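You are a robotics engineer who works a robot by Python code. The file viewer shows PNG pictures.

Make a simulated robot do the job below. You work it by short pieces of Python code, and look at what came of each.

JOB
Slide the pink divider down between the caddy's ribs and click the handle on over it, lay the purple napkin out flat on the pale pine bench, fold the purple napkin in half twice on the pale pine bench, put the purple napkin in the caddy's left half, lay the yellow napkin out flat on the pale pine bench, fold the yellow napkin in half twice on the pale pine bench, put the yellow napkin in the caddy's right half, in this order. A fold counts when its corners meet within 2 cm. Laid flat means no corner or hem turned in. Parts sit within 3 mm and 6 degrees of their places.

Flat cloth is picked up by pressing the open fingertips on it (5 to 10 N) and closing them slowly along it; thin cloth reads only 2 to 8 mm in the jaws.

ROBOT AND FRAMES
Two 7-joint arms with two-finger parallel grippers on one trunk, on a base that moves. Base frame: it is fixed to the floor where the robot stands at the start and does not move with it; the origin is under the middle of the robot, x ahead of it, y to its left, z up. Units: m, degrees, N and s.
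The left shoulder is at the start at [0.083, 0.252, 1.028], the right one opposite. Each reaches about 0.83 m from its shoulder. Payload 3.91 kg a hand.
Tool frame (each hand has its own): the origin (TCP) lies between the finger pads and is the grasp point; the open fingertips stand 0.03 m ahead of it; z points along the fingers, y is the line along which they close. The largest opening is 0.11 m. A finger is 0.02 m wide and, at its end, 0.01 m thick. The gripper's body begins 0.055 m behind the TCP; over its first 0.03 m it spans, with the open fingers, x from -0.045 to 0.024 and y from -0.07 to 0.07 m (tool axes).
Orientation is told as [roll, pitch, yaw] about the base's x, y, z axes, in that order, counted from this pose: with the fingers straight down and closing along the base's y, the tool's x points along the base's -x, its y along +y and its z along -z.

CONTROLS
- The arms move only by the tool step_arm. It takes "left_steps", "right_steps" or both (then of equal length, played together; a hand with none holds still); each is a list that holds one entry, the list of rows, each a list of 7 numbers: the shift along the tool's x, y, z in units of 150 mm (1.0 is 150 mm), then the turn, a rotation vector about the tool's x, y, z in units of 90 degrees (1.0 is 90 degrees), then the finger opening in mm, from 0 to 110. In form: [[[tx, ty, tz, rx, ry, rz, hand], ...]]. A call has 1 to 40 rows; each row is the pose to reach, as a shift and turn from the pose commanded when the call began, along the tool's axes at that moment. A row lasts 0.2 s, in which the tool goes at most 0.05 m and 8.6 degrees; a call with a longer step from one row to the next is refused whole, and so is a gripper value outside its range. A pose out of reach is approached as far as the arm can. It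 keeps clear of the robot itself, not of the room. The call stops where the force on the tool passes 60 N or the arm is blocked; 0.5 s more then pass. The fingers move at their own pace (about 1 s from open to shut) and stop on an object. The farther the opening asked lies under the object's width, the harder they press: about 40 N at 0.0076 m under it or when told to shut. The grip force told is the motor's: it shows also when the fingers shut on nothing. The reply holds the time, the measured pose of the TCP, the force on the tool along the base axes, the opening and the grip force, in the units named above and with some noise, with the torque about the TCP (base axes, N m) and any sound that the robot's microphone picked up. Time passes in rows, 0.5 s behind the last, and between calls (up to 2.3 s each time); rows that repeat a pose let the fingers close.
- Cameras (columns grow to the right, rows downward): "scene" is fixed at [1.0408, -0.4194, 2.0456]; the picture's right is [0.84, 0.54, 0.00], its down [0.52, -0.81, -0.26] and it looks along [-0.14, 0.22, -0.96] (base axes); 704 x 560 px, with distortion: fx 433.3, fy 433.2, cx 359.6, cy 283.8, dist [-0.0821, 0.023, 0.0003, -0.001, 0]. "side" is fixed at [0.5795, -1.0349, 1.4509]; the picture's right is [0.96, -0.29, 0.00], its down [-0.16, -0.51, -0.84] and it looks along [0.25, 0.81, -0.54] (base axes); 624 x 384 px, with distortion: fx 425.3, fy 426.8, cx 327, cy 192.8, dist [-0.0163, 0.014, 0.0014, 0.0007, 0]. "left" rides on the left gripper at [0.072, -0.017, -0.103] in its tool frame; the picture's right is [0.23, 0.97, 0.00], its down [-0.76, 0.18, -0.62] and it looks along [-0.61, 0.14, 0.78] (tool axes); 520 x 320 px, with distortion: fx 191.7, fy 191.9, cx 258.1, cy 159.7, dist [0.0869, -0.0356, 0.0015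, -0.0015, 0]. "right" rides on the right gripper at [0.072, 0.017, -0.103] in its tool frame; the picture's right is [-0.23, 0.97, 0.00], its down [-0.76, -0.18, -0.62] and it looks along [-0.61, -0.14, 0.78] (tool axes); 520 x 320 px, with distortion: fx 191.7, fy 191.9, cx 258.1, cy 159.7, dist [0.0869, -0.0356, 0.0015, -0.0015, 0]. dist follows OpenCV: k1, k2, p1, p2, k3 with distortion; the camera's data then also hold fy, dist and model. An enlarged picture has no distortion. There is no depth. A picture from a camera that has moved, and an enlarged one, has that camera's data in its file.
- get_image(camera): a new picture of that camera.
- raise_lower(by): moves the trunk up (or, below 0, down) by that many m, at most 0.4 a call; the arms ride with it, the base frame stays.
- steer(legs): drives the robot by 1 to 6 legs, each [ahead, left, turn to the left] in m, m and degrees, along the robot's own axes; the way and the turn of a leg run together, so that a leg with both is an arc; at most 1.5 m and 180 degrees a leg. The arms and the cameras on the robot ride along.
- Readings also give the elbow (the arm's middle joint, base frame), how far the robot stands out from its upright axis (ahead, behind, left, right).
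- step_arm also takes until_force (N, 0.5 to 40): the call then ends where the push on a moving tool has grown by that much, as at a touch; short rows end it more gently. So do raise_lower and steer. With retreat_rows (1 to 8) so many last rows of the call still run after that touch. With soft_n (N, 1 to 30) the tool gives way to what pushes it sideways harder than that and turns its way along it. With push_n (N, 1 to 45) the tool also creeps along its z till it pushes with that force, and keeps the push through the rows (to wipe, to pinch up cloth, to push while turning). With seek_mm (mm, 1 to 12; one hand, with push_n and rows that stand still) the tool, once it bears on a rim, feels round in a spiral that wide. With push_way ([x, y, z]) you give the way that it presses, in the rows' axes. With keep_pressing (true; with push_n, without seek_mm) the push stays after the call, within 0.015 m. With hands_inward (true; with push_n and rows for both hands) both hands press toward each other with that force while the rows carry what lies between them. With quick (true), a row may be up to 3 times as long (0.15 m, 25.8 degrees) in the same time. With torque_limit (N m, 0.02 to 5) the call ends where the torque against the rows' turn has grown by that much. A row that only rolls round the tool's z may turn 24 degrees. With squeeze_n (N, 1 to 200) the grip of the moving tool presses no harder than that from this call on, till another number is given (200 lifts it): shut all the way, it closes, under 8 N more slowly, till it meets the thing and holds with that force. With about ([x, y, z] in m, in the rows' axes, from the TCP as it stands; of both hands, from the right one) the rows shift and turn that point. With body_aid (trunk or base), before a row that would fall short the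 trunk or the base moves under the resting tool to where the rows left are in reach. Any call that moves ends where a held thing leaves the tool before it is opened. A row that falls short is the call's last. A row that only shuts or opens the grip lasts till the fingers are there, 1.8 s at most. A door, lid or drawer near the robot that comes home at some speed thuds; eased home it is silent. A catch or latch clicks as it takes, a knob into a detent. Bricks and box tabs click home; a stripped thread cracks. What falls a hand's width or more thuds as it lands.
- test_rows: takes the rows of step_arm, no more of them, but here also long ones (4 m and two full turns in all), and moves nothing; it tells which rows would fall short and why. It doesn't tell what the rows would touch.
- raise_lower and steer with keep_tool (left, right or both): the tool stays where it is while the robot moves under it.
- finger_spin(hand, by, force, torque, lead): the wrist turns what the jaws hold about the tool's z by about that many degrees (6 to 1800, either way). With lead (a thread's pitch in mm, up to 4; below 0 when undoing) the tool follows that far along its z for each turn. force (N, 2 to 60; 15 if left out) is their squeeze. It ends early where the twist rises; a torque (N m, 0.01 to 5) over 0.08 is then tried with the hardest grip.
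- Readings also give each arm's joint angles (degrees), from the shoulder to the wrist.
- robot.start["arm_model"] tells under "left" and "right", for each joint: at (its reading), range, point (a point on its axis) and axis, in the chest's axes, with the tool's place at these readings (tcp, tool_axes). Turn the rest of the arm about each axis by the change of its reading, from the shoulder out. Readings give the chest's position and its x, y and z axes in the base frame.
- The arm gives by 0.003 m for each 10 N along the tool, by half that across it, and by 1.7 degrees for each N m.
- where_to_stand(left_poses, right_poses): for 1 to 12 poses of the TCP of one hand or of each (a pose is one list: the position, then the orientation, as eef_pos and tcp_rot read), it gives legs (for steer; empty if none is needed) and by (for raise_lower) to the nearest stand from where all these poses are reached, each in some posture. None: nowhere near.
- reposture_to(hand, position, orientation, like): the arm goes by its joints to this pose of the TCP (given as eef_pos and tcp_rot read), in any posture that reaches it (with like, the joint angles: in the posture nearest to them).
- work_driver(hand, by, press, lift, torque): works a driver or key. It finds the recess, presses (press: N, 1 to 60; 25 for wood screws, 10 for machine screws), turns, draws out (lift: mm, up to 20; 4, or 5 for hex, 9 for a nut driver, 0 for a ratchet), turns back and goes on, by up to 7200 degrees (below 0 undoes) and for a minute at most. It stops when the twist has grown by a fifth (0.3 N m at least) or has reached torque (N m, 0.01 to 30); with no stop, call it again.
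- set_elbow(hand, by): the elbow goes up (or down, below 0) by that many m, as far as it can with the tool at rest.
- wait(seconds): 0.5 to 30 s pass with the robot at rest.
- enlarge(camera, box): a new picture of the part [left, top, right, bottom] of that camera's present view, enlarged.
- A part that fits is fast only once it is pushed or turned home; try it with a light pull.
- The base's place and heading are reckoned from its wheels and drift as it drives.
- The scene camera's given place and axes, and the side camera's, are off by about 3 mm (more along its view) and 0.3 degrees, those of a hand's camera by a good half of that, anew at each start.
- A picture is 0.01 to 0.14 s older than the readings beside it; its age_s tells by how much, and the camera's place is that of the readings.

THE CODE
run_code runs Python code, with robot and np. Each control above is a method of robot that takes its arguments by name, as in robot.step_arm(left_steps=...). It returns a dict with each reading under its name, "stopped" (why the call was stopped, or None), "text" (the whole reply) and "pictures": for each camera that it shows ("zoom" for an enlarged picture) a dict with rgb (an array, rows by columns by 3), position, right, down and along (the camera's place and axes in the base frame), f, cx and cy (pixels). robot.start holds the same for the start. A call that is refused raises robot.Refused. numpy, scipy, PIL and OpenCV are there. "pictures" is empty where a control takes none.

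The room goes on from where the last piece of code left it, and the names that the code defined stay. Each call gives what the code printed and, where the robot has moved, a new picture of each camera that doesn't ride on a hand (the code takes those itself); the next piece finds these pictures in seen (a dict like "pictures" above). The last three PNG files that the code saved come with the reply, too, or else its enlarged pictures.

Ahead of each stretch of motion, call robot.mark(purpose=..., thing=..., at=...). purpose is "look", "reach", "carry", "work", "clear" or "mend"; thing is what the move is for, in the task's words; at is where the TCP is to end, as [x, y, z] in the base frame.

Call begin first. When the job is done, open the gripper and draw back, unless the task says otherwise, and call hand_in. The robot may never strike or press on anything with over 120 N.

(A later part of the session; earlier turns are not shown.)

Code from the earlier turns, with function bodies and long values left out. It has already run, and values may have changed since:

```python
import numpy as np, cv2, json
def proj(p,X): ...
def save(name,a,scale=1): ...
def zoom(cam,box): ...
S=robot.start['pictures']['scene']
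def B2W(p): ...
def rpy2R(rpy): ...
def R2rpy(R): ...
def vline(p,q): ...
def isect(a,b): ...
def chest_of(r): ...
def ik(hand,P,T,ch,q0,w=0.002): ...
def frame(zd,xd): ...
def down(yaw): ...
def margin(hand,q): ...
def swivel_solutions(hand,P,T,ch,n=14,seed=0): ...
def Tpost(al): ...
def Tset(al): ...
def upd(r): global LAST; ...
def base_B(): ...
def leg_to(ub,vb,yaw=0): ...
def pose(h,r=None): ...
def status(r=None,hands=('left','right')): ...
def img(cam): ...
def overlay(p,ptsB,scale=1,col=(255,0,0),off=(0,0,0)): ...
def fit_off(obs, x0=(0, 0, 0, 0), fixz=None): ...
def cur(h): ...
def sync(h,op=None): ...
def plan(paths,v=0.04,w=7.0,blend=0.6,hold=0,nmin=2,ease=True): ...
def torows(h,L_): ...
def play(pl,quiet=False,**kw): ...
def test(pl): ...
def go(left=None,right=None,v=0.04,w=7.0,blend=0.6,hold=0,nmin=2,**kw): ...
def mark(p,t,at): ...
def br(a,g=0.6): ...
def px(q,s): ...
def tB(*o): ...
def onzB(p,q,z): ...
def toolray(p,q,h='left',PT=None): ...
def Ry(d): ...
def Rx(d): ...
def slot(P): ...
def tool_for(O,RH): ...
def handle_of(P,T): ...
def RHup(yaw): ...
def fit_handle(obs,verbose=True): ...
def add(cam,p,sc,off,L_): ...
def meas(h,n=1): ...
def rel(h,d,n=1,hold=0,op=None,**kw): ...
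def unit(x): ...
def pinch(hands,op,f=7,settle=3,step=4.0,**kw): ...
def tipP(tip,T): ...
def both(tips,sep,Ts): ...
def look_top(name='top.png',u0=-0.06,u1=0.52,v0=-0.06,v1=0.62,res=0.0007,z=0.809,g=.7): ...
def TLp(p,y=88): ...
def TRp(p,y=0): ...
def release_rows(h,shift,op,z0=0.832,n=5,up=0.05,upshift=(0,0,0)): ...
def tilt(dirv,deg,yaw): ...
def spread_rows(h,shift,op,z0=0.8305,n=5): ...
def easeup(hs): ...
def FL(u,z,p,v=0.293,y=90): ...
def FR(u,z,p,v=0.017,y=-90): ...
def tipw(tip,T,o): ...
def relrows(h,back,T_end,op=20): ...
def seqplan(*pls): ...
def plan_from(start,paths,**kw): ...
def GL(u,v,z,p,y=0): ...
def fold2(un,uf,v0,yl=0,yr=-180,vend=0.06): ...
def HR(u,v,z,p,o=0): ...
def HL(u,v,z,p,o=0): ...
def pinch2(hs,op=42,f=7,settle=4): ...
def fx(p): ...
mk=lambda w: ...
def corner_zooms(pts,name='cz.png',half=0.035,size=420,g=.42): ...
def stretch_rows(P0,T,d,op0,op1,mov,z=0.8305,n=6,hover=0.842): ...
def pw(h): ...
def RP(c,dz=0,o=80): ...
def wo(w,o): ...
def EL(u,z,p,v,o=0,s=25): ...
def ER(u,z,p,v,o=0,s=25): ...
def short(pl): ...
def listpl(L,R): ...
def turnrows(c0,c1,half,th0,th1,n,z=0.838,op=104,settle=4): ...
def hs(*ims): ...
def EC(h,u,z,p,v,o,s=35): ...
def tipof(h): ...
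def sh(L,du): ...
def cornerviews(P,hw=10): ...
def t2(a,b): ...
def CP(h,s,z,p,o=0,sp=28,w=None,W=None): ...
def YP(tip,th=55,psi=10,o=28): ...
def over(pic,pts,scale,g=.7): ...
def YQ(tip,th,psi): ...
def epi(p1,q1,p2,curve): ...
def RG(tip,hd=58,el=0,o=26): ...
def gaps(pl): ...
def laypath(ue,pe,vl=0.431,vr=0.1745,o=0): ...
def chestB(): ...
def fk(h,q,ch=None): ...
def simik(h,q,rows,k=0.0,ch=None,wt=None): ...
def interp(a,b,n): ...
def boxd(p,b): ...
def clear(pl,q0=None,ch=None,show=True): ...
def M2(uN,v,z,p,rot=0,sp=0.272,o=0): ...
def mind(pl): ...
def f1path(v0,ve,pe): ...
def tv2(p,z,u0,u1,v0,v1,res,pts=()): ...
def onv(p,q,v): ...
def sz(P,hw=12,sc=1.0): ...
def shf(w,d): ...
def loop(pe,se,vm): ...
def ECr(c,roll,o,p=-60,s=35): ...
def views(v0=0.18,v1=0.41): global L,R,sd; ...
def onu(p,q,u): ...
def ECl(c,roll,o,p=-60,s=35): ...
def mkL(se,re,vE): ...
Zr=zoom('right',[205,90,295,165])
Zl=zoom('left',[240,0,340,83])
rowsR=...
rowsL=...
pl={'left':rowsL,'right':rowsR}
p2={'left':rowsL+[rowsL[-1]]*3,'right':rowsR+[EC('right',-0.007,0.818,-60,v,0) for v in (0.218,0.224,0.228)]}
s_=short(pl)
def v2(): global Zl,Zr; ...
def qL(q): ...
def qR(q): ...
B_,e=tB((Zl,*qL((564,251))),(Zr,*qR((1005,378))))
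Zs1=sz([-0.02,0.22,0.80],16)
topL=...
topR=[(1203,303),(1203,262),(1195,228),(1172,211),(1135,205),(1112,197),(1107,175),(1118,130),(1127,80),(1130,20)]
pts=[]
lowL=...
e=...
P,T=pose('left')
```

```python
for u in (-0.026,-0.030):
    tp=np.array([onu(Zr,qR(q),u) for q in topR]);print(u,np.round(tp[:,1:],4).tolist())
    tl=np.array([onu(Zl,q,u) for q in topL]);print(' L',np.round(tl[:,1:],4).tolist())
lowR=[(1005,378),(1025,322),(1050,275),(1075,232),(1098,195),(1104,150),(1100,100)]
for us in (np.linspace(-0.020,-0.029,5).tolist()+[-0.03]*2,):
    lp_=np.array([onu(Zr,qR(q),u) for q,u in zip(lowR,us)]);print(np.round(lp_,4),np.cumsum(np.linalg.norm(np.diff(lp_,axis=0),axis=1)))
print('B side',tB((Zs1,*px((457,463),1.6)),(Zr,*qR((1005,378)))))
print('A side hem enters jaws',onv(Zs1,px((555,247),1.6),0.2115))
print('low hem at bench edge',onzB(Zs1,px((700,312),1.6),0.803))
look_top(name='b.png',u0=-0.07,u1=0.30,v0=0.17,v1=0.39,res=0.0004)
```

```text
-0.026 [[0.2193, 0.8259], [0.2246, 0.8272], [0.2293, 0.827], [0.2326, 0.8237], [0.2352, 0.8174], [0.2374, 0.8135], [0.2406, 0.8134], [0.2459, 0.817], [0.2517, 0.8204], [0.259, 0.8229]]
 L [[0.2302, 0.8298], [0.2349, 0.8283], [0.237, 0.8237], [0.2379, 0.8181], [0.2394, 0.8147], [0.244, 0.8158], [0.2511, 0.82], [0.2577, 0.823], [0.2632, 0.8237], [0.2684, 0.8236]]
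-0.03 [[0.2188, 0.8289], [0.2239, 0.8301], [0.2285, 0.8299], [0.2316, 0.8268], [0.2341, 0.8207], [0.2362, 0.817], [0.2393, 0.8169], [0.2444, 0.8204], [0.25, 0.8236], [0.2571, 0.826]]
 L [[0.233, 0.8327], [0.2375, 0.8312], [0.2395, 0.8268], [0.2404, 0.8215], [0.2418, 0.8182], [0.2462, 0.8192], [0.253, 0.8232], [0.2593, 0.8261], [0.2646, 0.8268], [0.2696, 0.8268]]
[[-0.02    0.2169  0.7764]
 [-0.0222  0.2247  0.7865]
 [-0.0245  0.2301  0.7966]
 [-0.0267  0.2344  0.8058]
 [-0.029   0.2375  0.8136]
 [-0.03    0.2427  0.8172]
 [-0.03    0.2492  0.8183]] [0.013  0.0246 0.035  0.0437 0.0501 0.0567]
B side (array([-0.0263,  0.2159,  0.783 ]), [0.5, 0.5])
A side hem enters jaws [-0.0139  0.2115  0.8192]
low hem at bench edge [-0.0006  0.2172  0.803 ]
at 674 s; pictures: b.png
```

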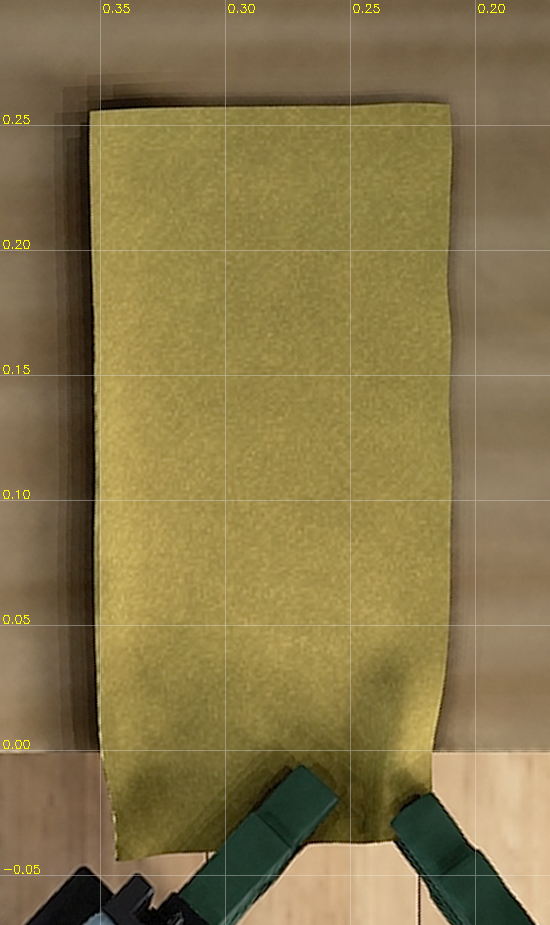

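```python
cL=np.array([-0.003,0.264,0.802])
rowsL=[ECl(cL,2,12,s=45),ECl(cL+[0,0,0.001],2,6,s=45),ECl(cL+[0,0,0.002],2,0,s=45),ECl(cL+[0,0,0.002],2,0,s=45),ECl(cL+[0,0,0.002],2,0,s=45)]
for k in range(1,8):
    f=k/7;f=f*f*(3-2*f);rowsL.append(ECl(cL+[0,0.004*f,0.002+0.020*f],2-24*f,0,s=45))
rowsR=[EC('right',-0.005,0.816,-60,0.211,0),EC('right',-0.004,0.815,-60,0.211,0),EC('right',-0.004,0.815,-60,0.211,0),EC('right',-0.005,0.814,-60,0.210,10),EC('right',-0.007,0.814,-60,0.206,20),EC('right',-0.011,0.815,-60,0.198,28),EC('right',-0.017,0.816,-60,0.190,36),EC('right',-0.022,0.814,-60,0.184,44),EC('right',-0.026,0.808,-60,0.181,52),EC('right',-0.028,0.802,-60,0.180,56),EC('right',-0.029,0.798,-60,0.180,60),EC('right',-0.029,0.796,-60,0.180,60)]
pl={'left':rowsL,'right':rowsR}
s_=short(pl);print(s_,mind(pl).min());clear(pl)
P,T,o=rowsL[-1];print('body',np.round([P+T@np.array([x,y,z]) for x in (-.045,) for y in (-.07,0,.07) for z in (-0.055,)],3))
mark('mend','yellow napkin',rowsL[-1][0])
if s_=='OK': play(pl)
v2()
```

```text
OK 0.076
left min clear 0.094 ('bench', 11) end q [  49.   30.  -41.  128. -155.   28.  -45.] elb [-0.32  0.67  0.74] maxerr 0.0000
right min clear 0.136 ('bench', 3) end q [  50.   35.  -33.  141. -155.   62.  -51.] elb [-0.32 -0.16  0.76] maxerr 0.0000
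body [[ 0.001  0.376  0.865]
 [-0.034  0.353  0.809]
 [-0.069  0.331  0.752]]
left [-0.028   0.2872  0.8321] [-85.7  36.4  40.3] F [-0.2  0.4  0.1] M [ 0.03 -0.01 -0.01] open 0.0023 grip 39.8 q [  45.   26.  -37.  128. -148.   31.  -54.] elb [-0.33  0.65  0.72]
right [-0.04    0.1727  0.8364] [ 64.5  16.6 -59. ] F [-0.4  0.2 -0.9] M [-0.   -0.02  0.01] open 0.0595 grip 0.1 q [  50.   34.  -33.  141. -156.   63.  -51.] elb [-0.32 -0.16  0.75]
stopped None base [-0.501  0.271 -0.563] chest [-0.434  0.27   1.035] t 677.1
["left joints allow a turn about the tool's z of: [140.0, -120.0]", "right joints allow a turn about the tool's z of: [120.0, -140.0]", 'stops so far: 1']
at 677 s; pictures: scene, side, b.png, c.png, a.png
```

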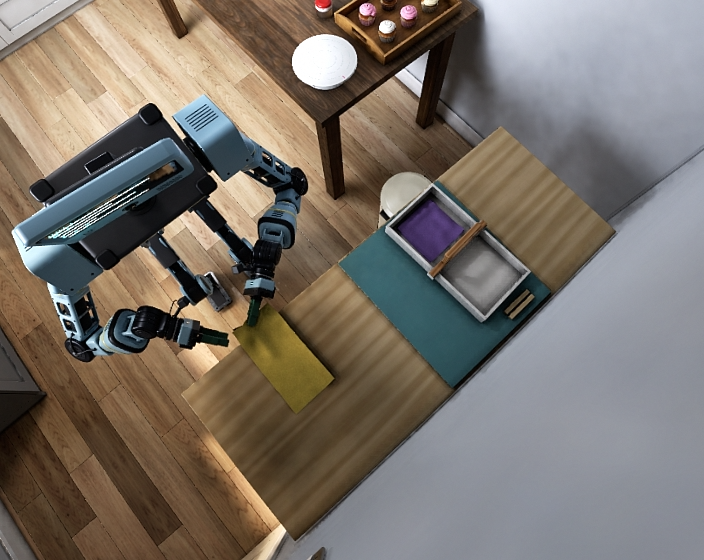

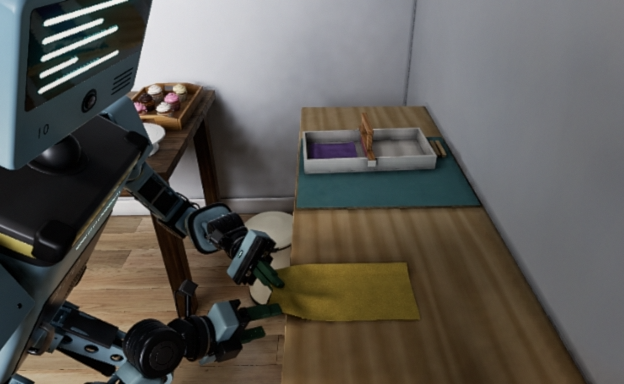

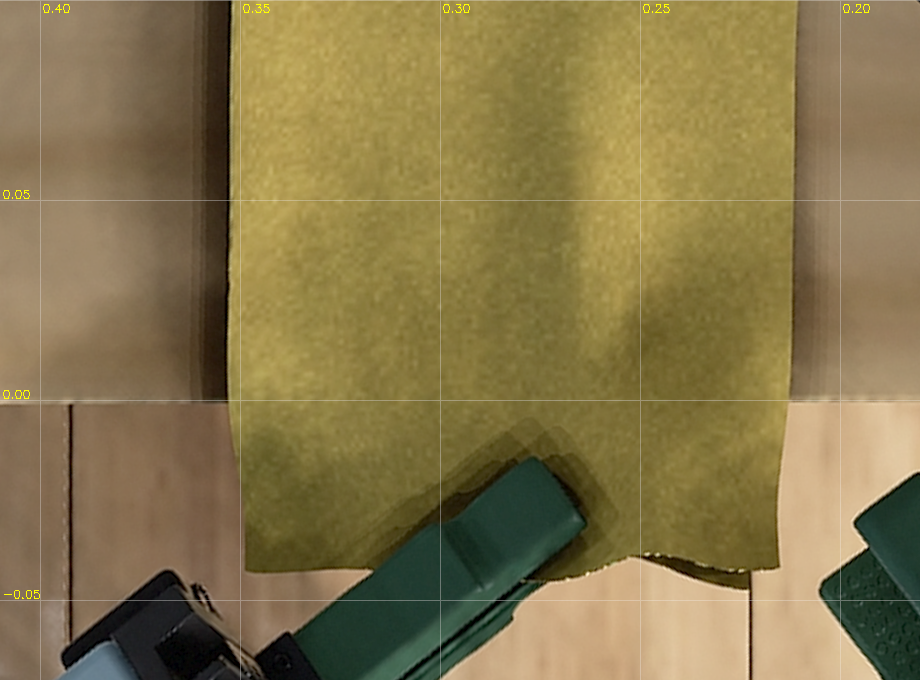

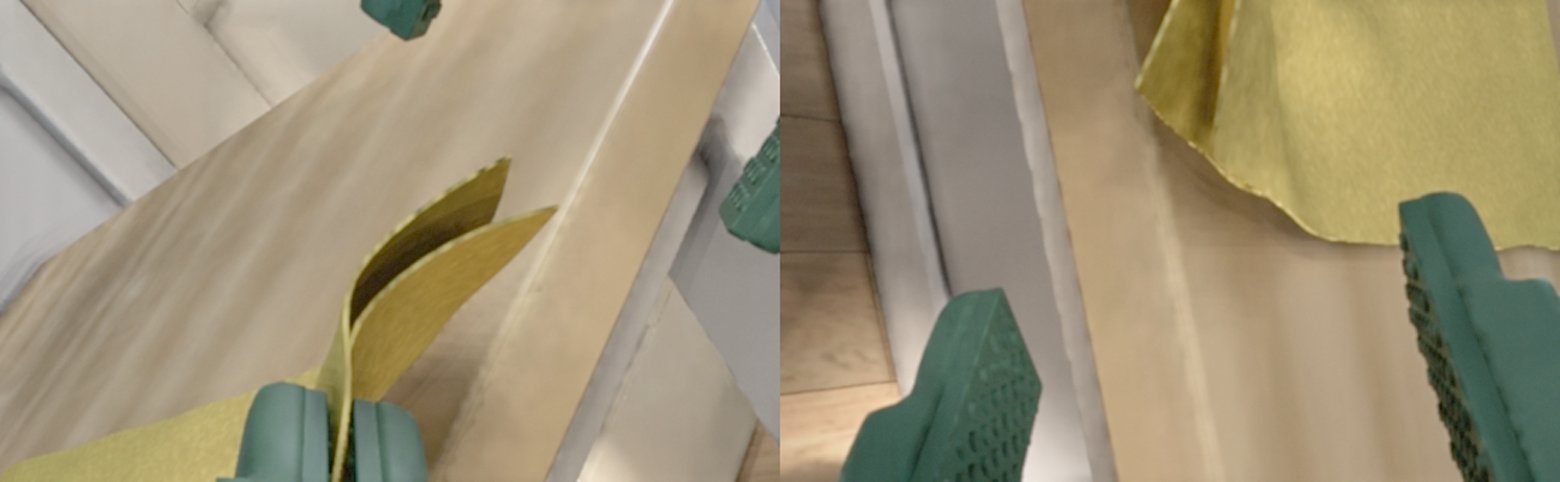

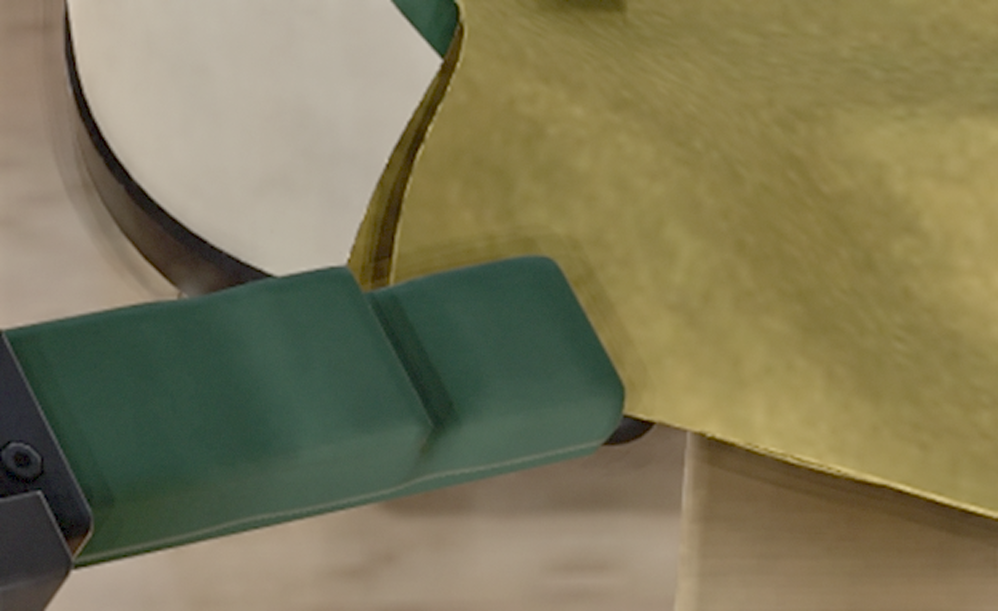

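```python
A_,e1=tB((Zl,*qL((510,156))),(Zr,*qR((1213,143))));B_,e2=tB((Zl,*qL((556,208))),(Zr,*qR((1137,88))));print(A_,e1,B_,e2)
Zr2=zoom('right',[215,60,275,115]);save('a.png',br(Zr2['rgb'],.55),2)
c=proj(S,[B2W([-0.04,0.22,0.825])])[0];Zs=zoom('scene',[c[0]-12,c[1]-10,c[0]+12,c[1]+10]);save('b.png',br(Zs['rgb'],.45),1.2)
```

```text
[-0.0242  0.2102  0.8334] [0.6, 0.6] [-0.0325  0.2188  0.8275] [0.0, 0.0]
at 677 s; pictures: a.png, b.png
```

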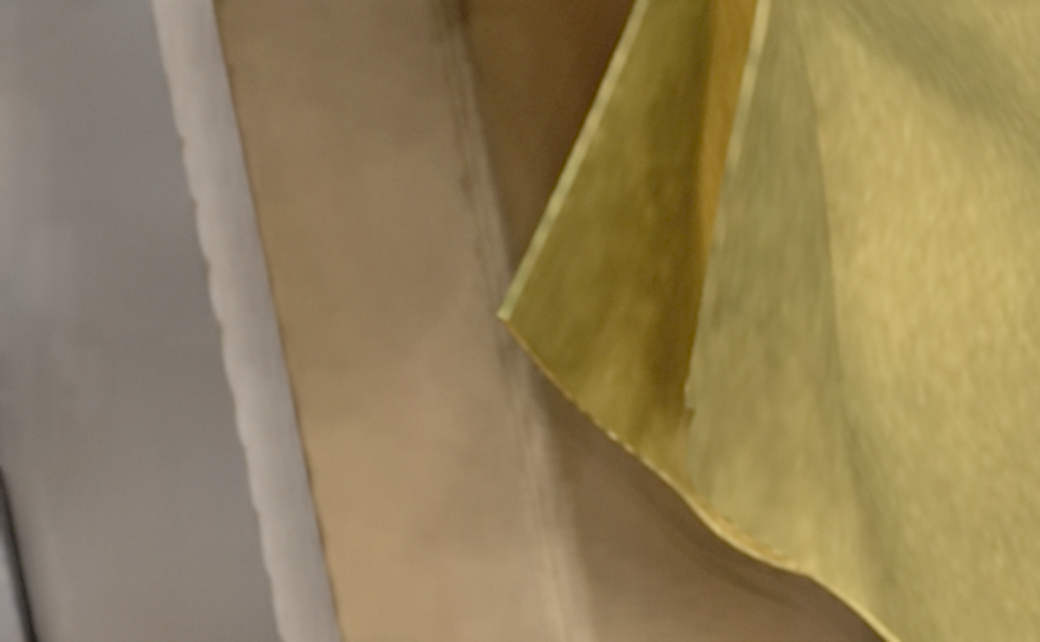

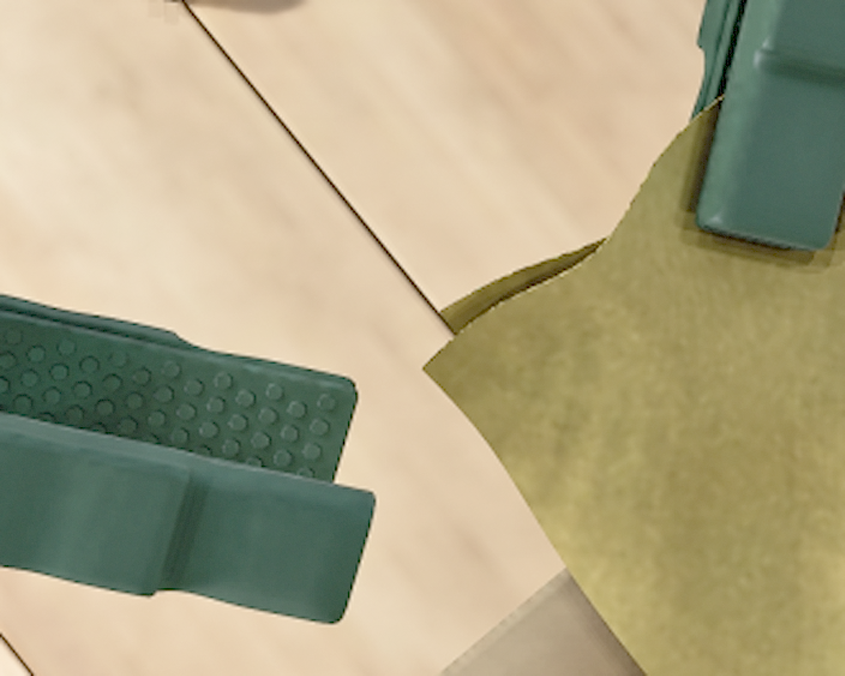

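```python
sq=[(-0.027,0.186,0.797,56),(-0.023,0.197,0.799,50),(-0.018,0.208,0.802,44),(-0.014,0.216,0.804,38),(-0.011,0.2195,0.807,30),(-0.009,0.220,0.811,22),(-0.007,0.220,0.815,14),(-0.0055,0.220,0.818,6),(-0.005,0.220,0.819,0),(-0.005,0.220,0.819,0)]
pl={'right':[EC('right',u,z,-60,v,o) for u,v,z,o in sq]}
s_=short(pl);print(s_)
mark('reach','yellow napkin',pl['right'][-1][0])
if s_=='OK': play(pl)
v2()
```

```text
OK
right [-0.03    0.212   0.8346] [ 64.9  16.9 -59.3] F [ 1.9 -0.5  5.7] M [ 0.15 -0.03 -0.09] open 0.0027 grip 40.1 q [  53.   26.  -38.  137. -162.   66.  -51.] elb [-0.3  -0.11  0.74]
stopped None base [-0.501  0.271 -0.563] chest [-0.434  0.27   1.035] t 679.7
["right joints allow a turn about the tool's z of: [100.0, -130.0]", 'stops so far: 1']
at 680 s; pictures: scene, side, b.png, c.png, a.png
```

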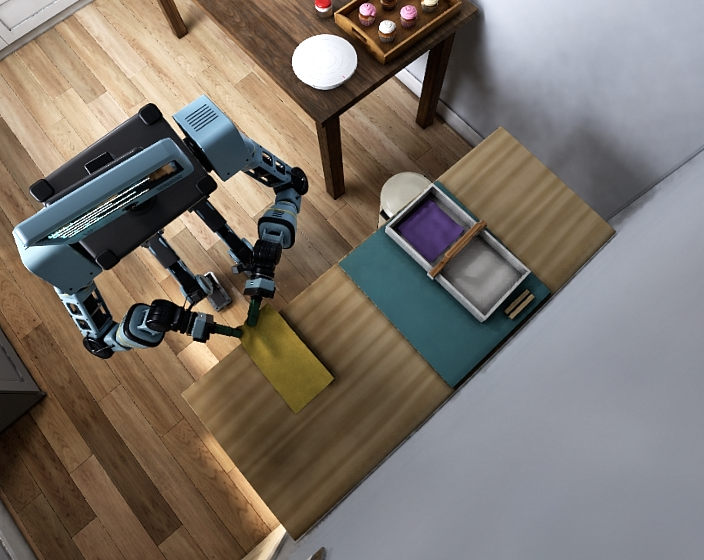

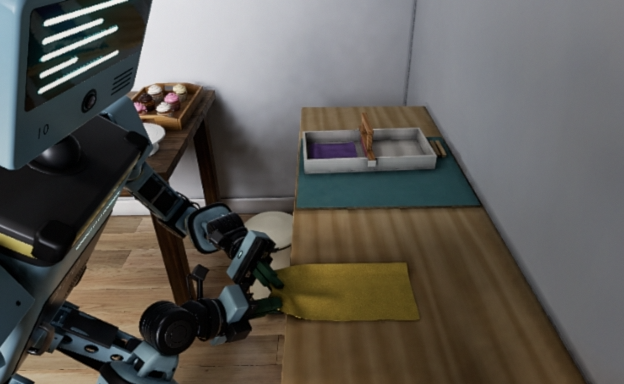

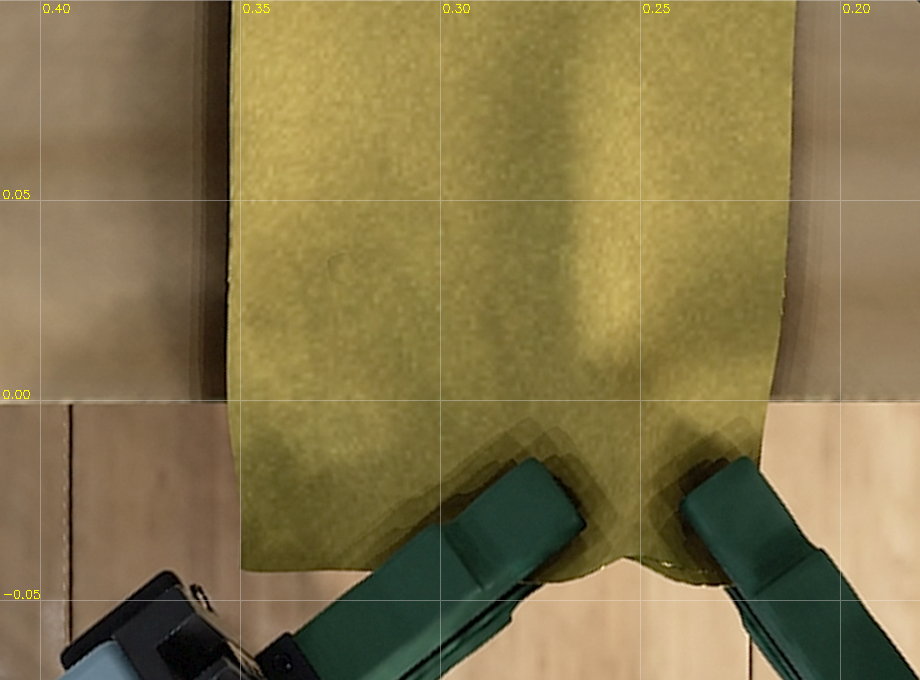

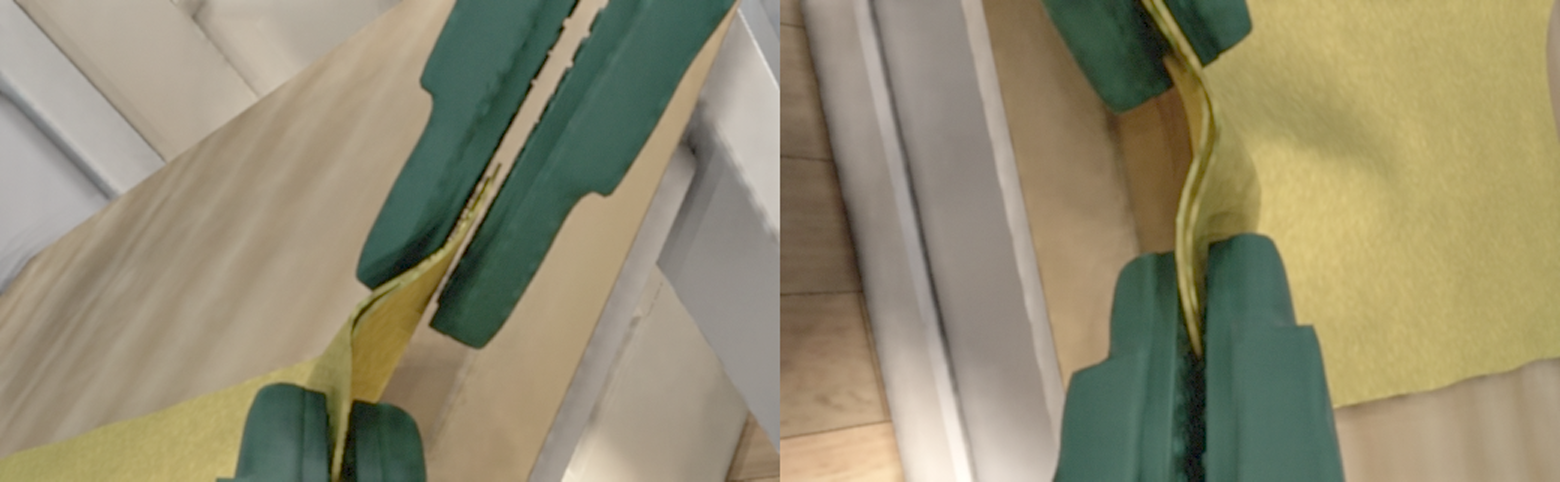

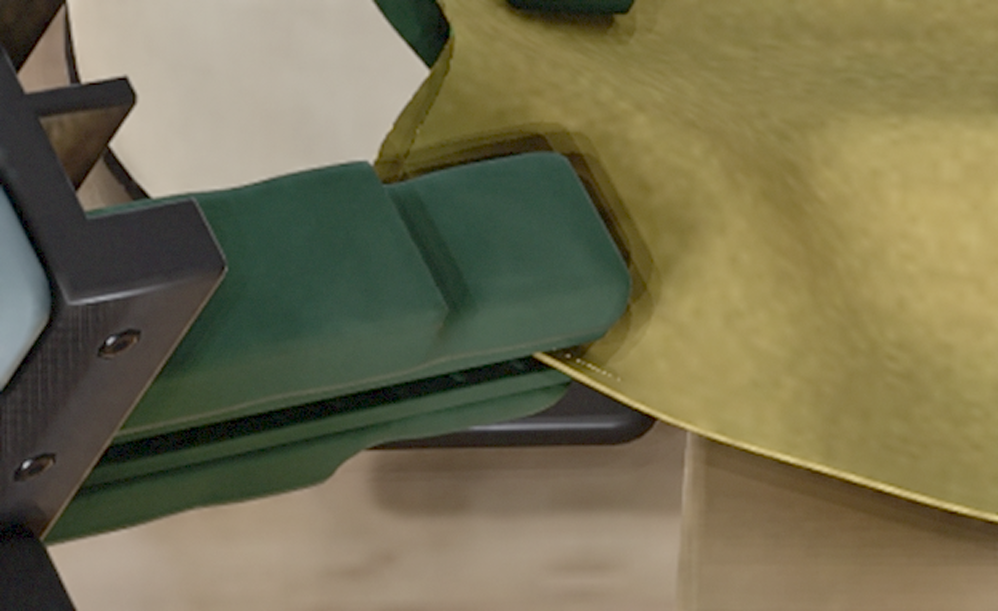

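```python
P,T,_=cur('left');c1=P+T@np.array([-0.01,0,0.03]);print(c1)
rowsL=[(P,T,8),(P,T,14)]
for k in range(1,11):
    f=k/10;g_=max(0,(k-5)/5)
    rowsL.append(ECr([-0.003-0.001*f,c1[1]+(0.346-c1[1])*f,c1[2]-0.006*min(1,k/4)],-22+20*g_,14,s=45-10*g_))
pl={'left':rowsL};s_=short(pl);print(s_);clear(pl)
print('body',np.round([P+T@np.array([-0.045,y,-0.055]) for P,T,o in rowsL[5:7] for y in (0,-0.03,-0.07)],3))
mark('reach','yellow napkin',rowsL[-1][0])
if s_=='OK': play(pl)
views()
```

```text
[-0.003  0.268  0.824]
OK
left min clear 0.093 ('bench', 5) end q [  49.   33.  -33.  139. -157.   61.  -50.] elb [-0.31  0.69  0.75] maxerr 0.0000
body [[-0.034  0.384  0.803]
 [-0.019  0.394  0.827]
 [ 0.001  0.407  0.859]
 [-0.034  0.392  0.803]
 [-0.019  0.402  0.827]
 [ 0.001  0.415  0.859]]
left [-0.0283  0.3543  0.8304] [-65.7  18.3  58.7] F [ 0.5  0.2 -0.2] M [-0.    0.01  0.  ] open 0.0137 grip 0.1 q [  49.   32.  -33.  139. -158.   61.  -51.] elb [-0.32  0.69  0.75]
stopped None base [-0.501  0.271 -0.563] chest [-0.434  0.27   1.035] t 683.2
["left joints allow a turn about the tool's z of: [140.0, -120.0]", 'stops so far: 1']
at 683 s; pictures: scene, side, c.png, b.png, a.png
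```

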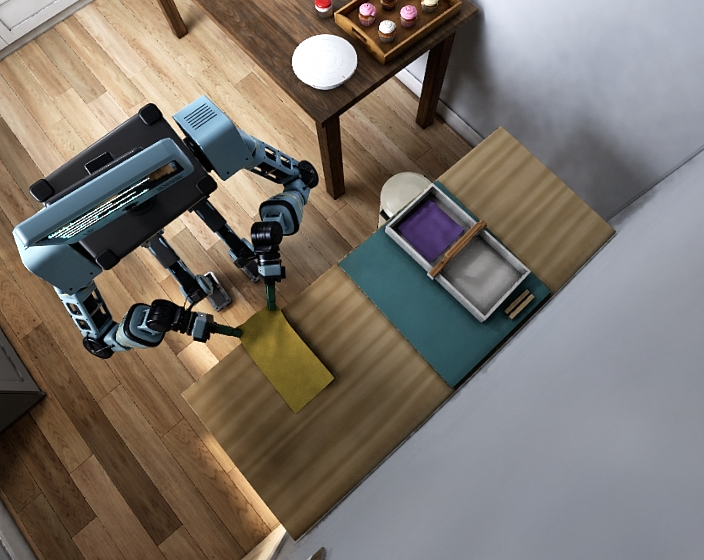

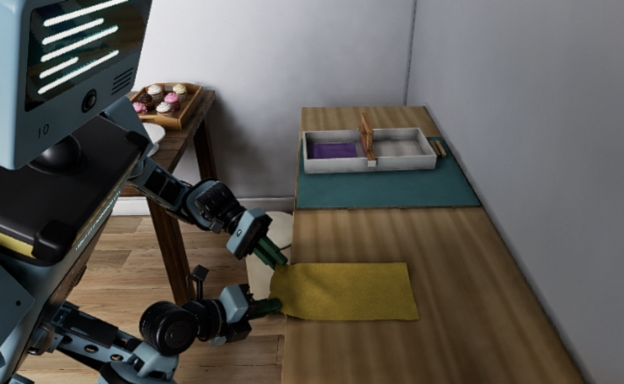

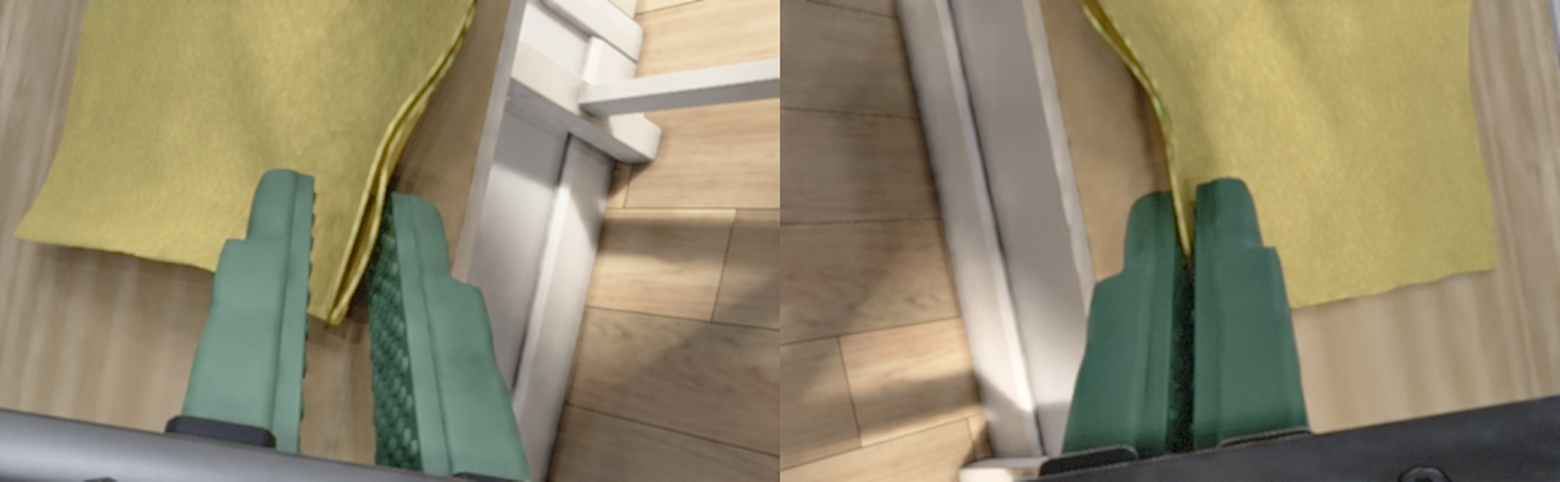

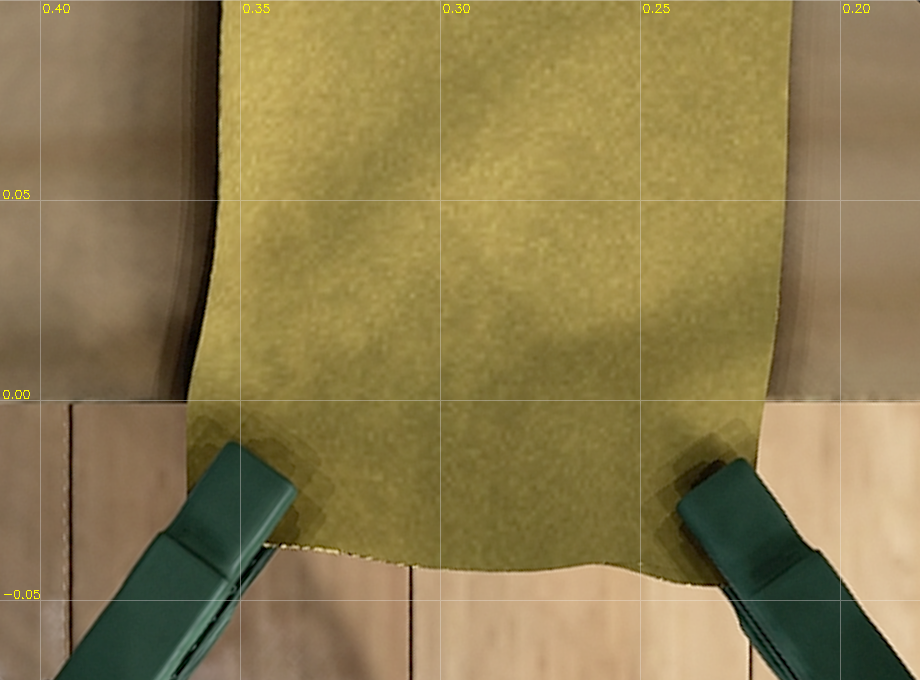

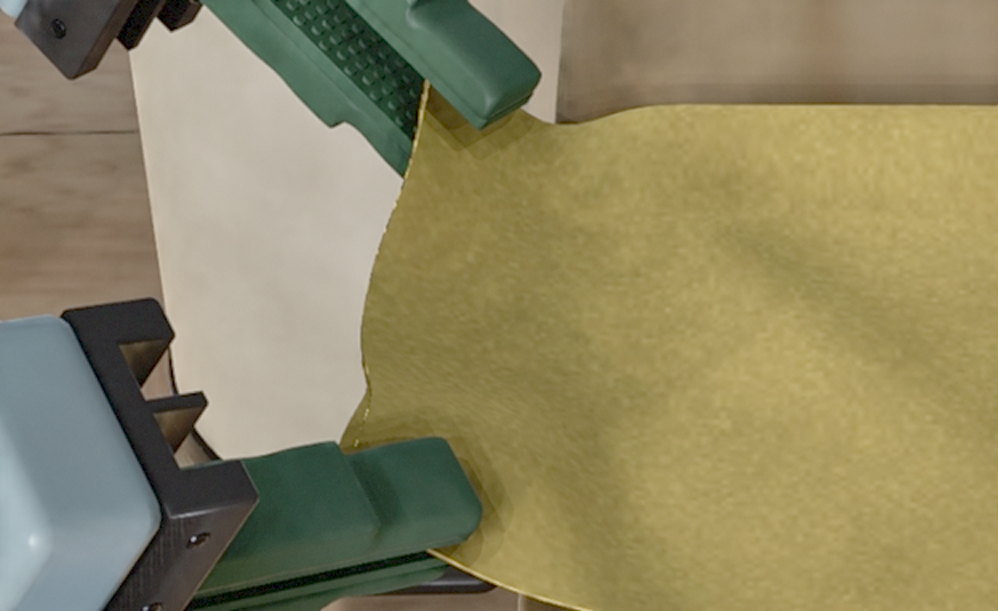

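```python
rowsL=[ECr([-0.003,0.348,0.8185],-1,9),ECr([-0.002,0.349,0.819],0,4),ECr([-0.002,0.349,0.819],0,0),ECr([-0.002,0.349,0.819],0,0)]
mark('work','yellow napkin',rowsL[-1][0])
play({'left':rowsL})
L=img('left');R=img('right');sd=img('side')
Zl=zoom('left',[215,100,305,175]);Zr=zoom('right',[215,100,305,175]);save('c.png',hs(Zl['rgb'],Zr['rgb']),1.5)
look_top(name='b.png',u0=-0.07,u1=0.30,v0=0.17,v1=0.40,res=0.0004)
Zl2=zoom('left',[230,0,330,70]);Zr2=zoom('right',[190,0,290,70]);save('a.png',hs(Zl2['rgb'],Zr2['rgb']),1.5)
```

```text
left [-0.0295  0.3576  0.8332] [-64.6  16.8  59. ] F [ 0.3 -0.5  0.5] M [-0.04 -0.    0.02] open 0.0022 grip 40.2 q [  50.   32.  -33.  139. -158.   63.  -51.] elb [-0.31  0.68  0.75]
stopped None base [-0.501  0.271 -0.563] chest [-0.434  0.27   1.035] t 684.6
["left joints allow a turn about the tool's z of: [140.0, -120.0]", 'stops so far: 1']
at 685 s; pictures: scene, side, c.png, b.png, a.png
```

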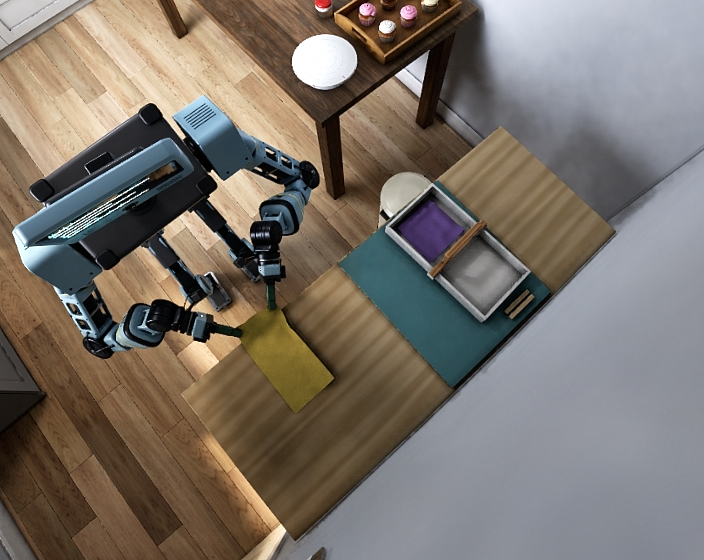

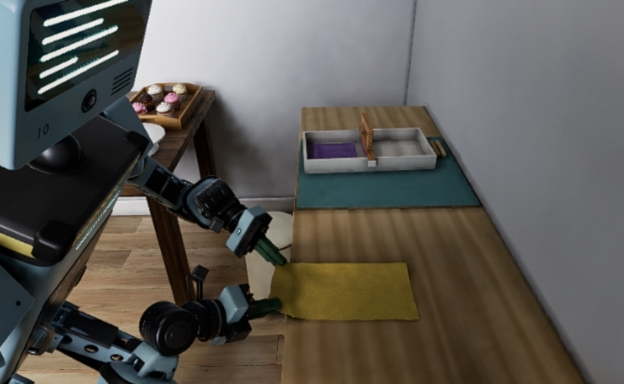

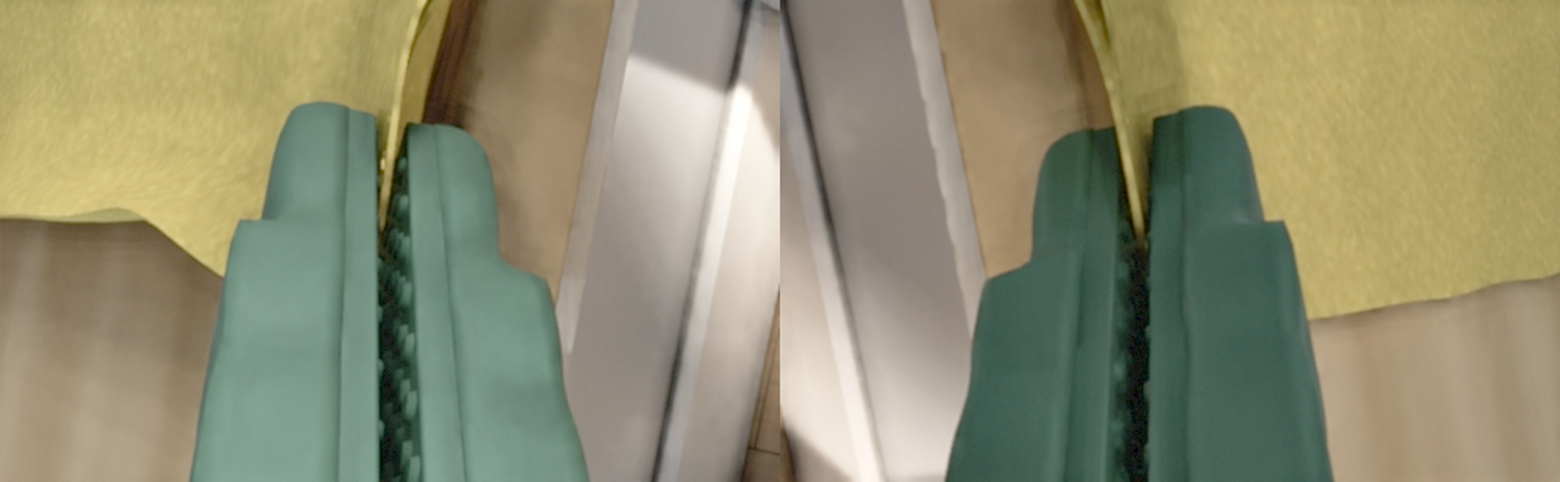

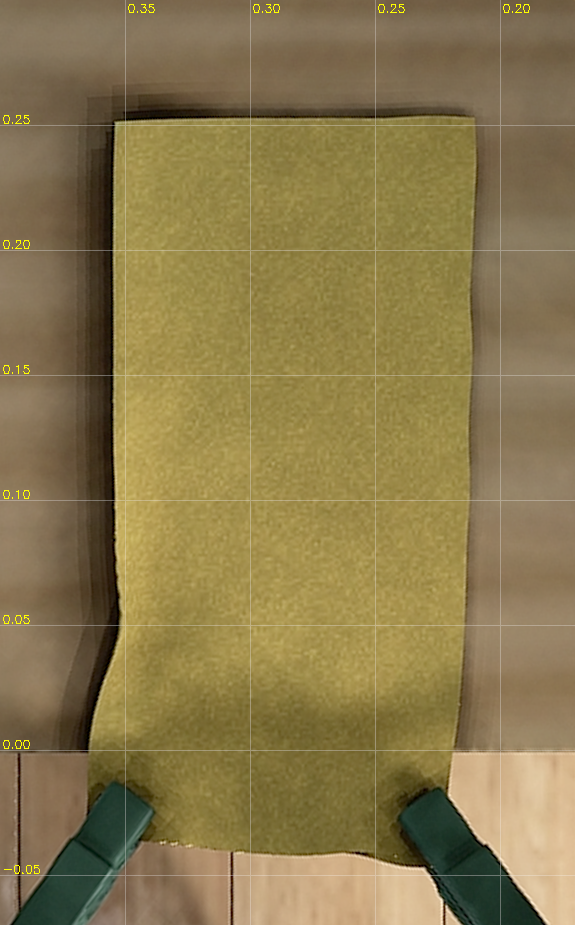

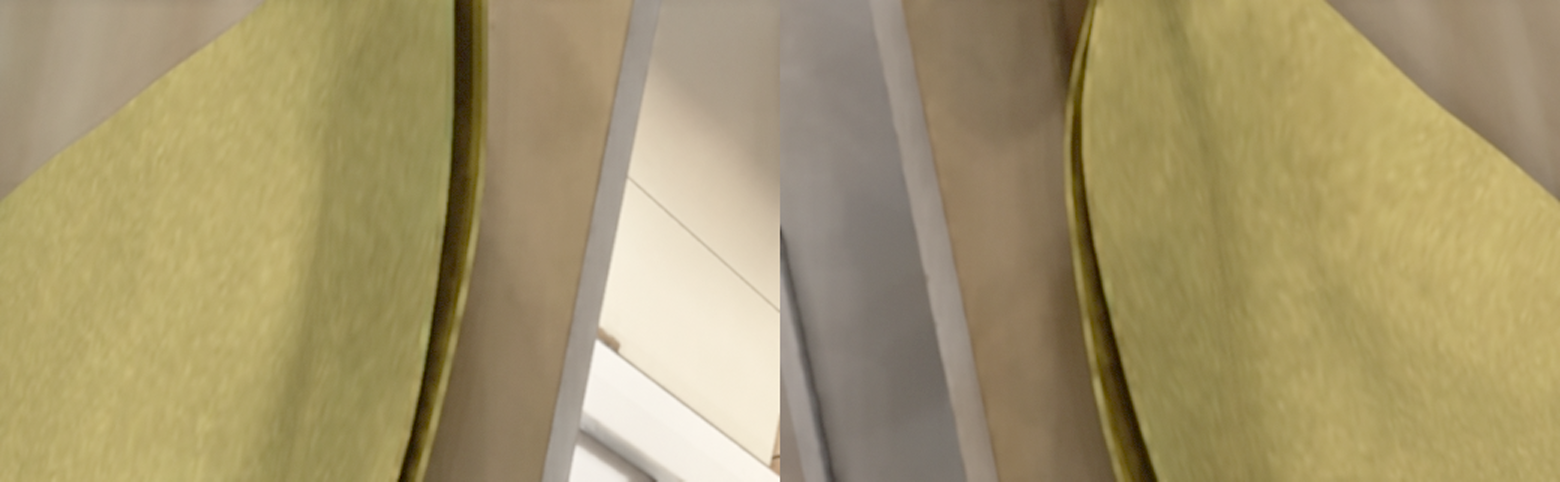

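```python
vl,vr=0.333,0.219
p1=[(-0.012,0.835,-52,0.339,0.226),(-0.018,0.866,-40,0.336,0.2225),(-0.022,0.90,-27,0.334,0.220),(-0.027,0.952,-8,vl,vr),(0.018,0.932,3,vl,vr)]
pl=plan({'left':[EL(u,z,p,a,0,35) for u,z,p,a,b in p1],'right':[ER(u+0.001,z-0.002,p,b,0,35) for u,z,p,a,b in p1]},v=0.016,w=5)
s_=short(pl);print(len(pl['left']),s_);clear(pl)
p2=[(0.05,0.907,9),(0.085,0.874,15),(0.115,0.842,20),(0.15,0.82,20)]
pl2=plan_from(pl,{'left':[EL(u,z,p,vl,0,35) for u,z,p in p2],'right':[ER(u+0.004,z,p,vr,0,35) for u,z,p in p2]},v=0.016,w=5)
print(short(seqplan(pl,pl2)))
mark('work','yellow napkin',pl['left'][-1][0])
if s_=='OK': play(pl)
L=img('left');R=img('right');sd=img('side')
save('c.png',hs(L['rgb'],R['rgb']),1.5)
look_top(name='b.png',u0=-0.07,u1=0.22,v0=0.17,v1=0.40,res=0.0003)
save('a.png',br(sz([0.06,0.25,0.86],50)['rgb'],.5),1.8)
```

```text
16 OK
left min clear 0.088 ('bench', 15) end q [  93.   14.  -24.  101. -101.  115.  -23.] elb [-0.12  0.59  0.88] maxerr 0.0000
right min clear 0.093 ('bench', 15) end q [  93.   11.  -25.   99. -103.  115.  -24.] elb [-0.13 -0.04  0.88] maxerr 0.0000
OK
left [0.0195 0.3507 0.9574] [ 3.7 34.8 92.1] F [ 0.2 -1.  -0.1] M [ 0.01 -0.04 -0.01] open 0.0022 grip 40.5 q [101.  27. -40. 100. -88. 100. -22.] elb [-0.12  0.65  0.92]
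right [0.0195 0.2035 0.9539] [ -3.6  35.  -92.1] F [-0.1  0.3  0.1] M [-0.   -0.03 -0.01] open 0.0023 grip 40.3 q [101.  23. -41.  99. -91. 100. -22.] elb [-0.13 -0.09  0.92]
stopped None base [-0.501  0.271 -0.563] chest [-0.434  0.27   1.035] t 688.5
["left joints allow a turn about the tool's z of: [150.0, -190.0]", "right joints allow a turn about the tool's z of: [190.0, -150.0]", 'stops so far: 1']
at 689 s; pictures: scene, side, c.png, b.png, a.png
```

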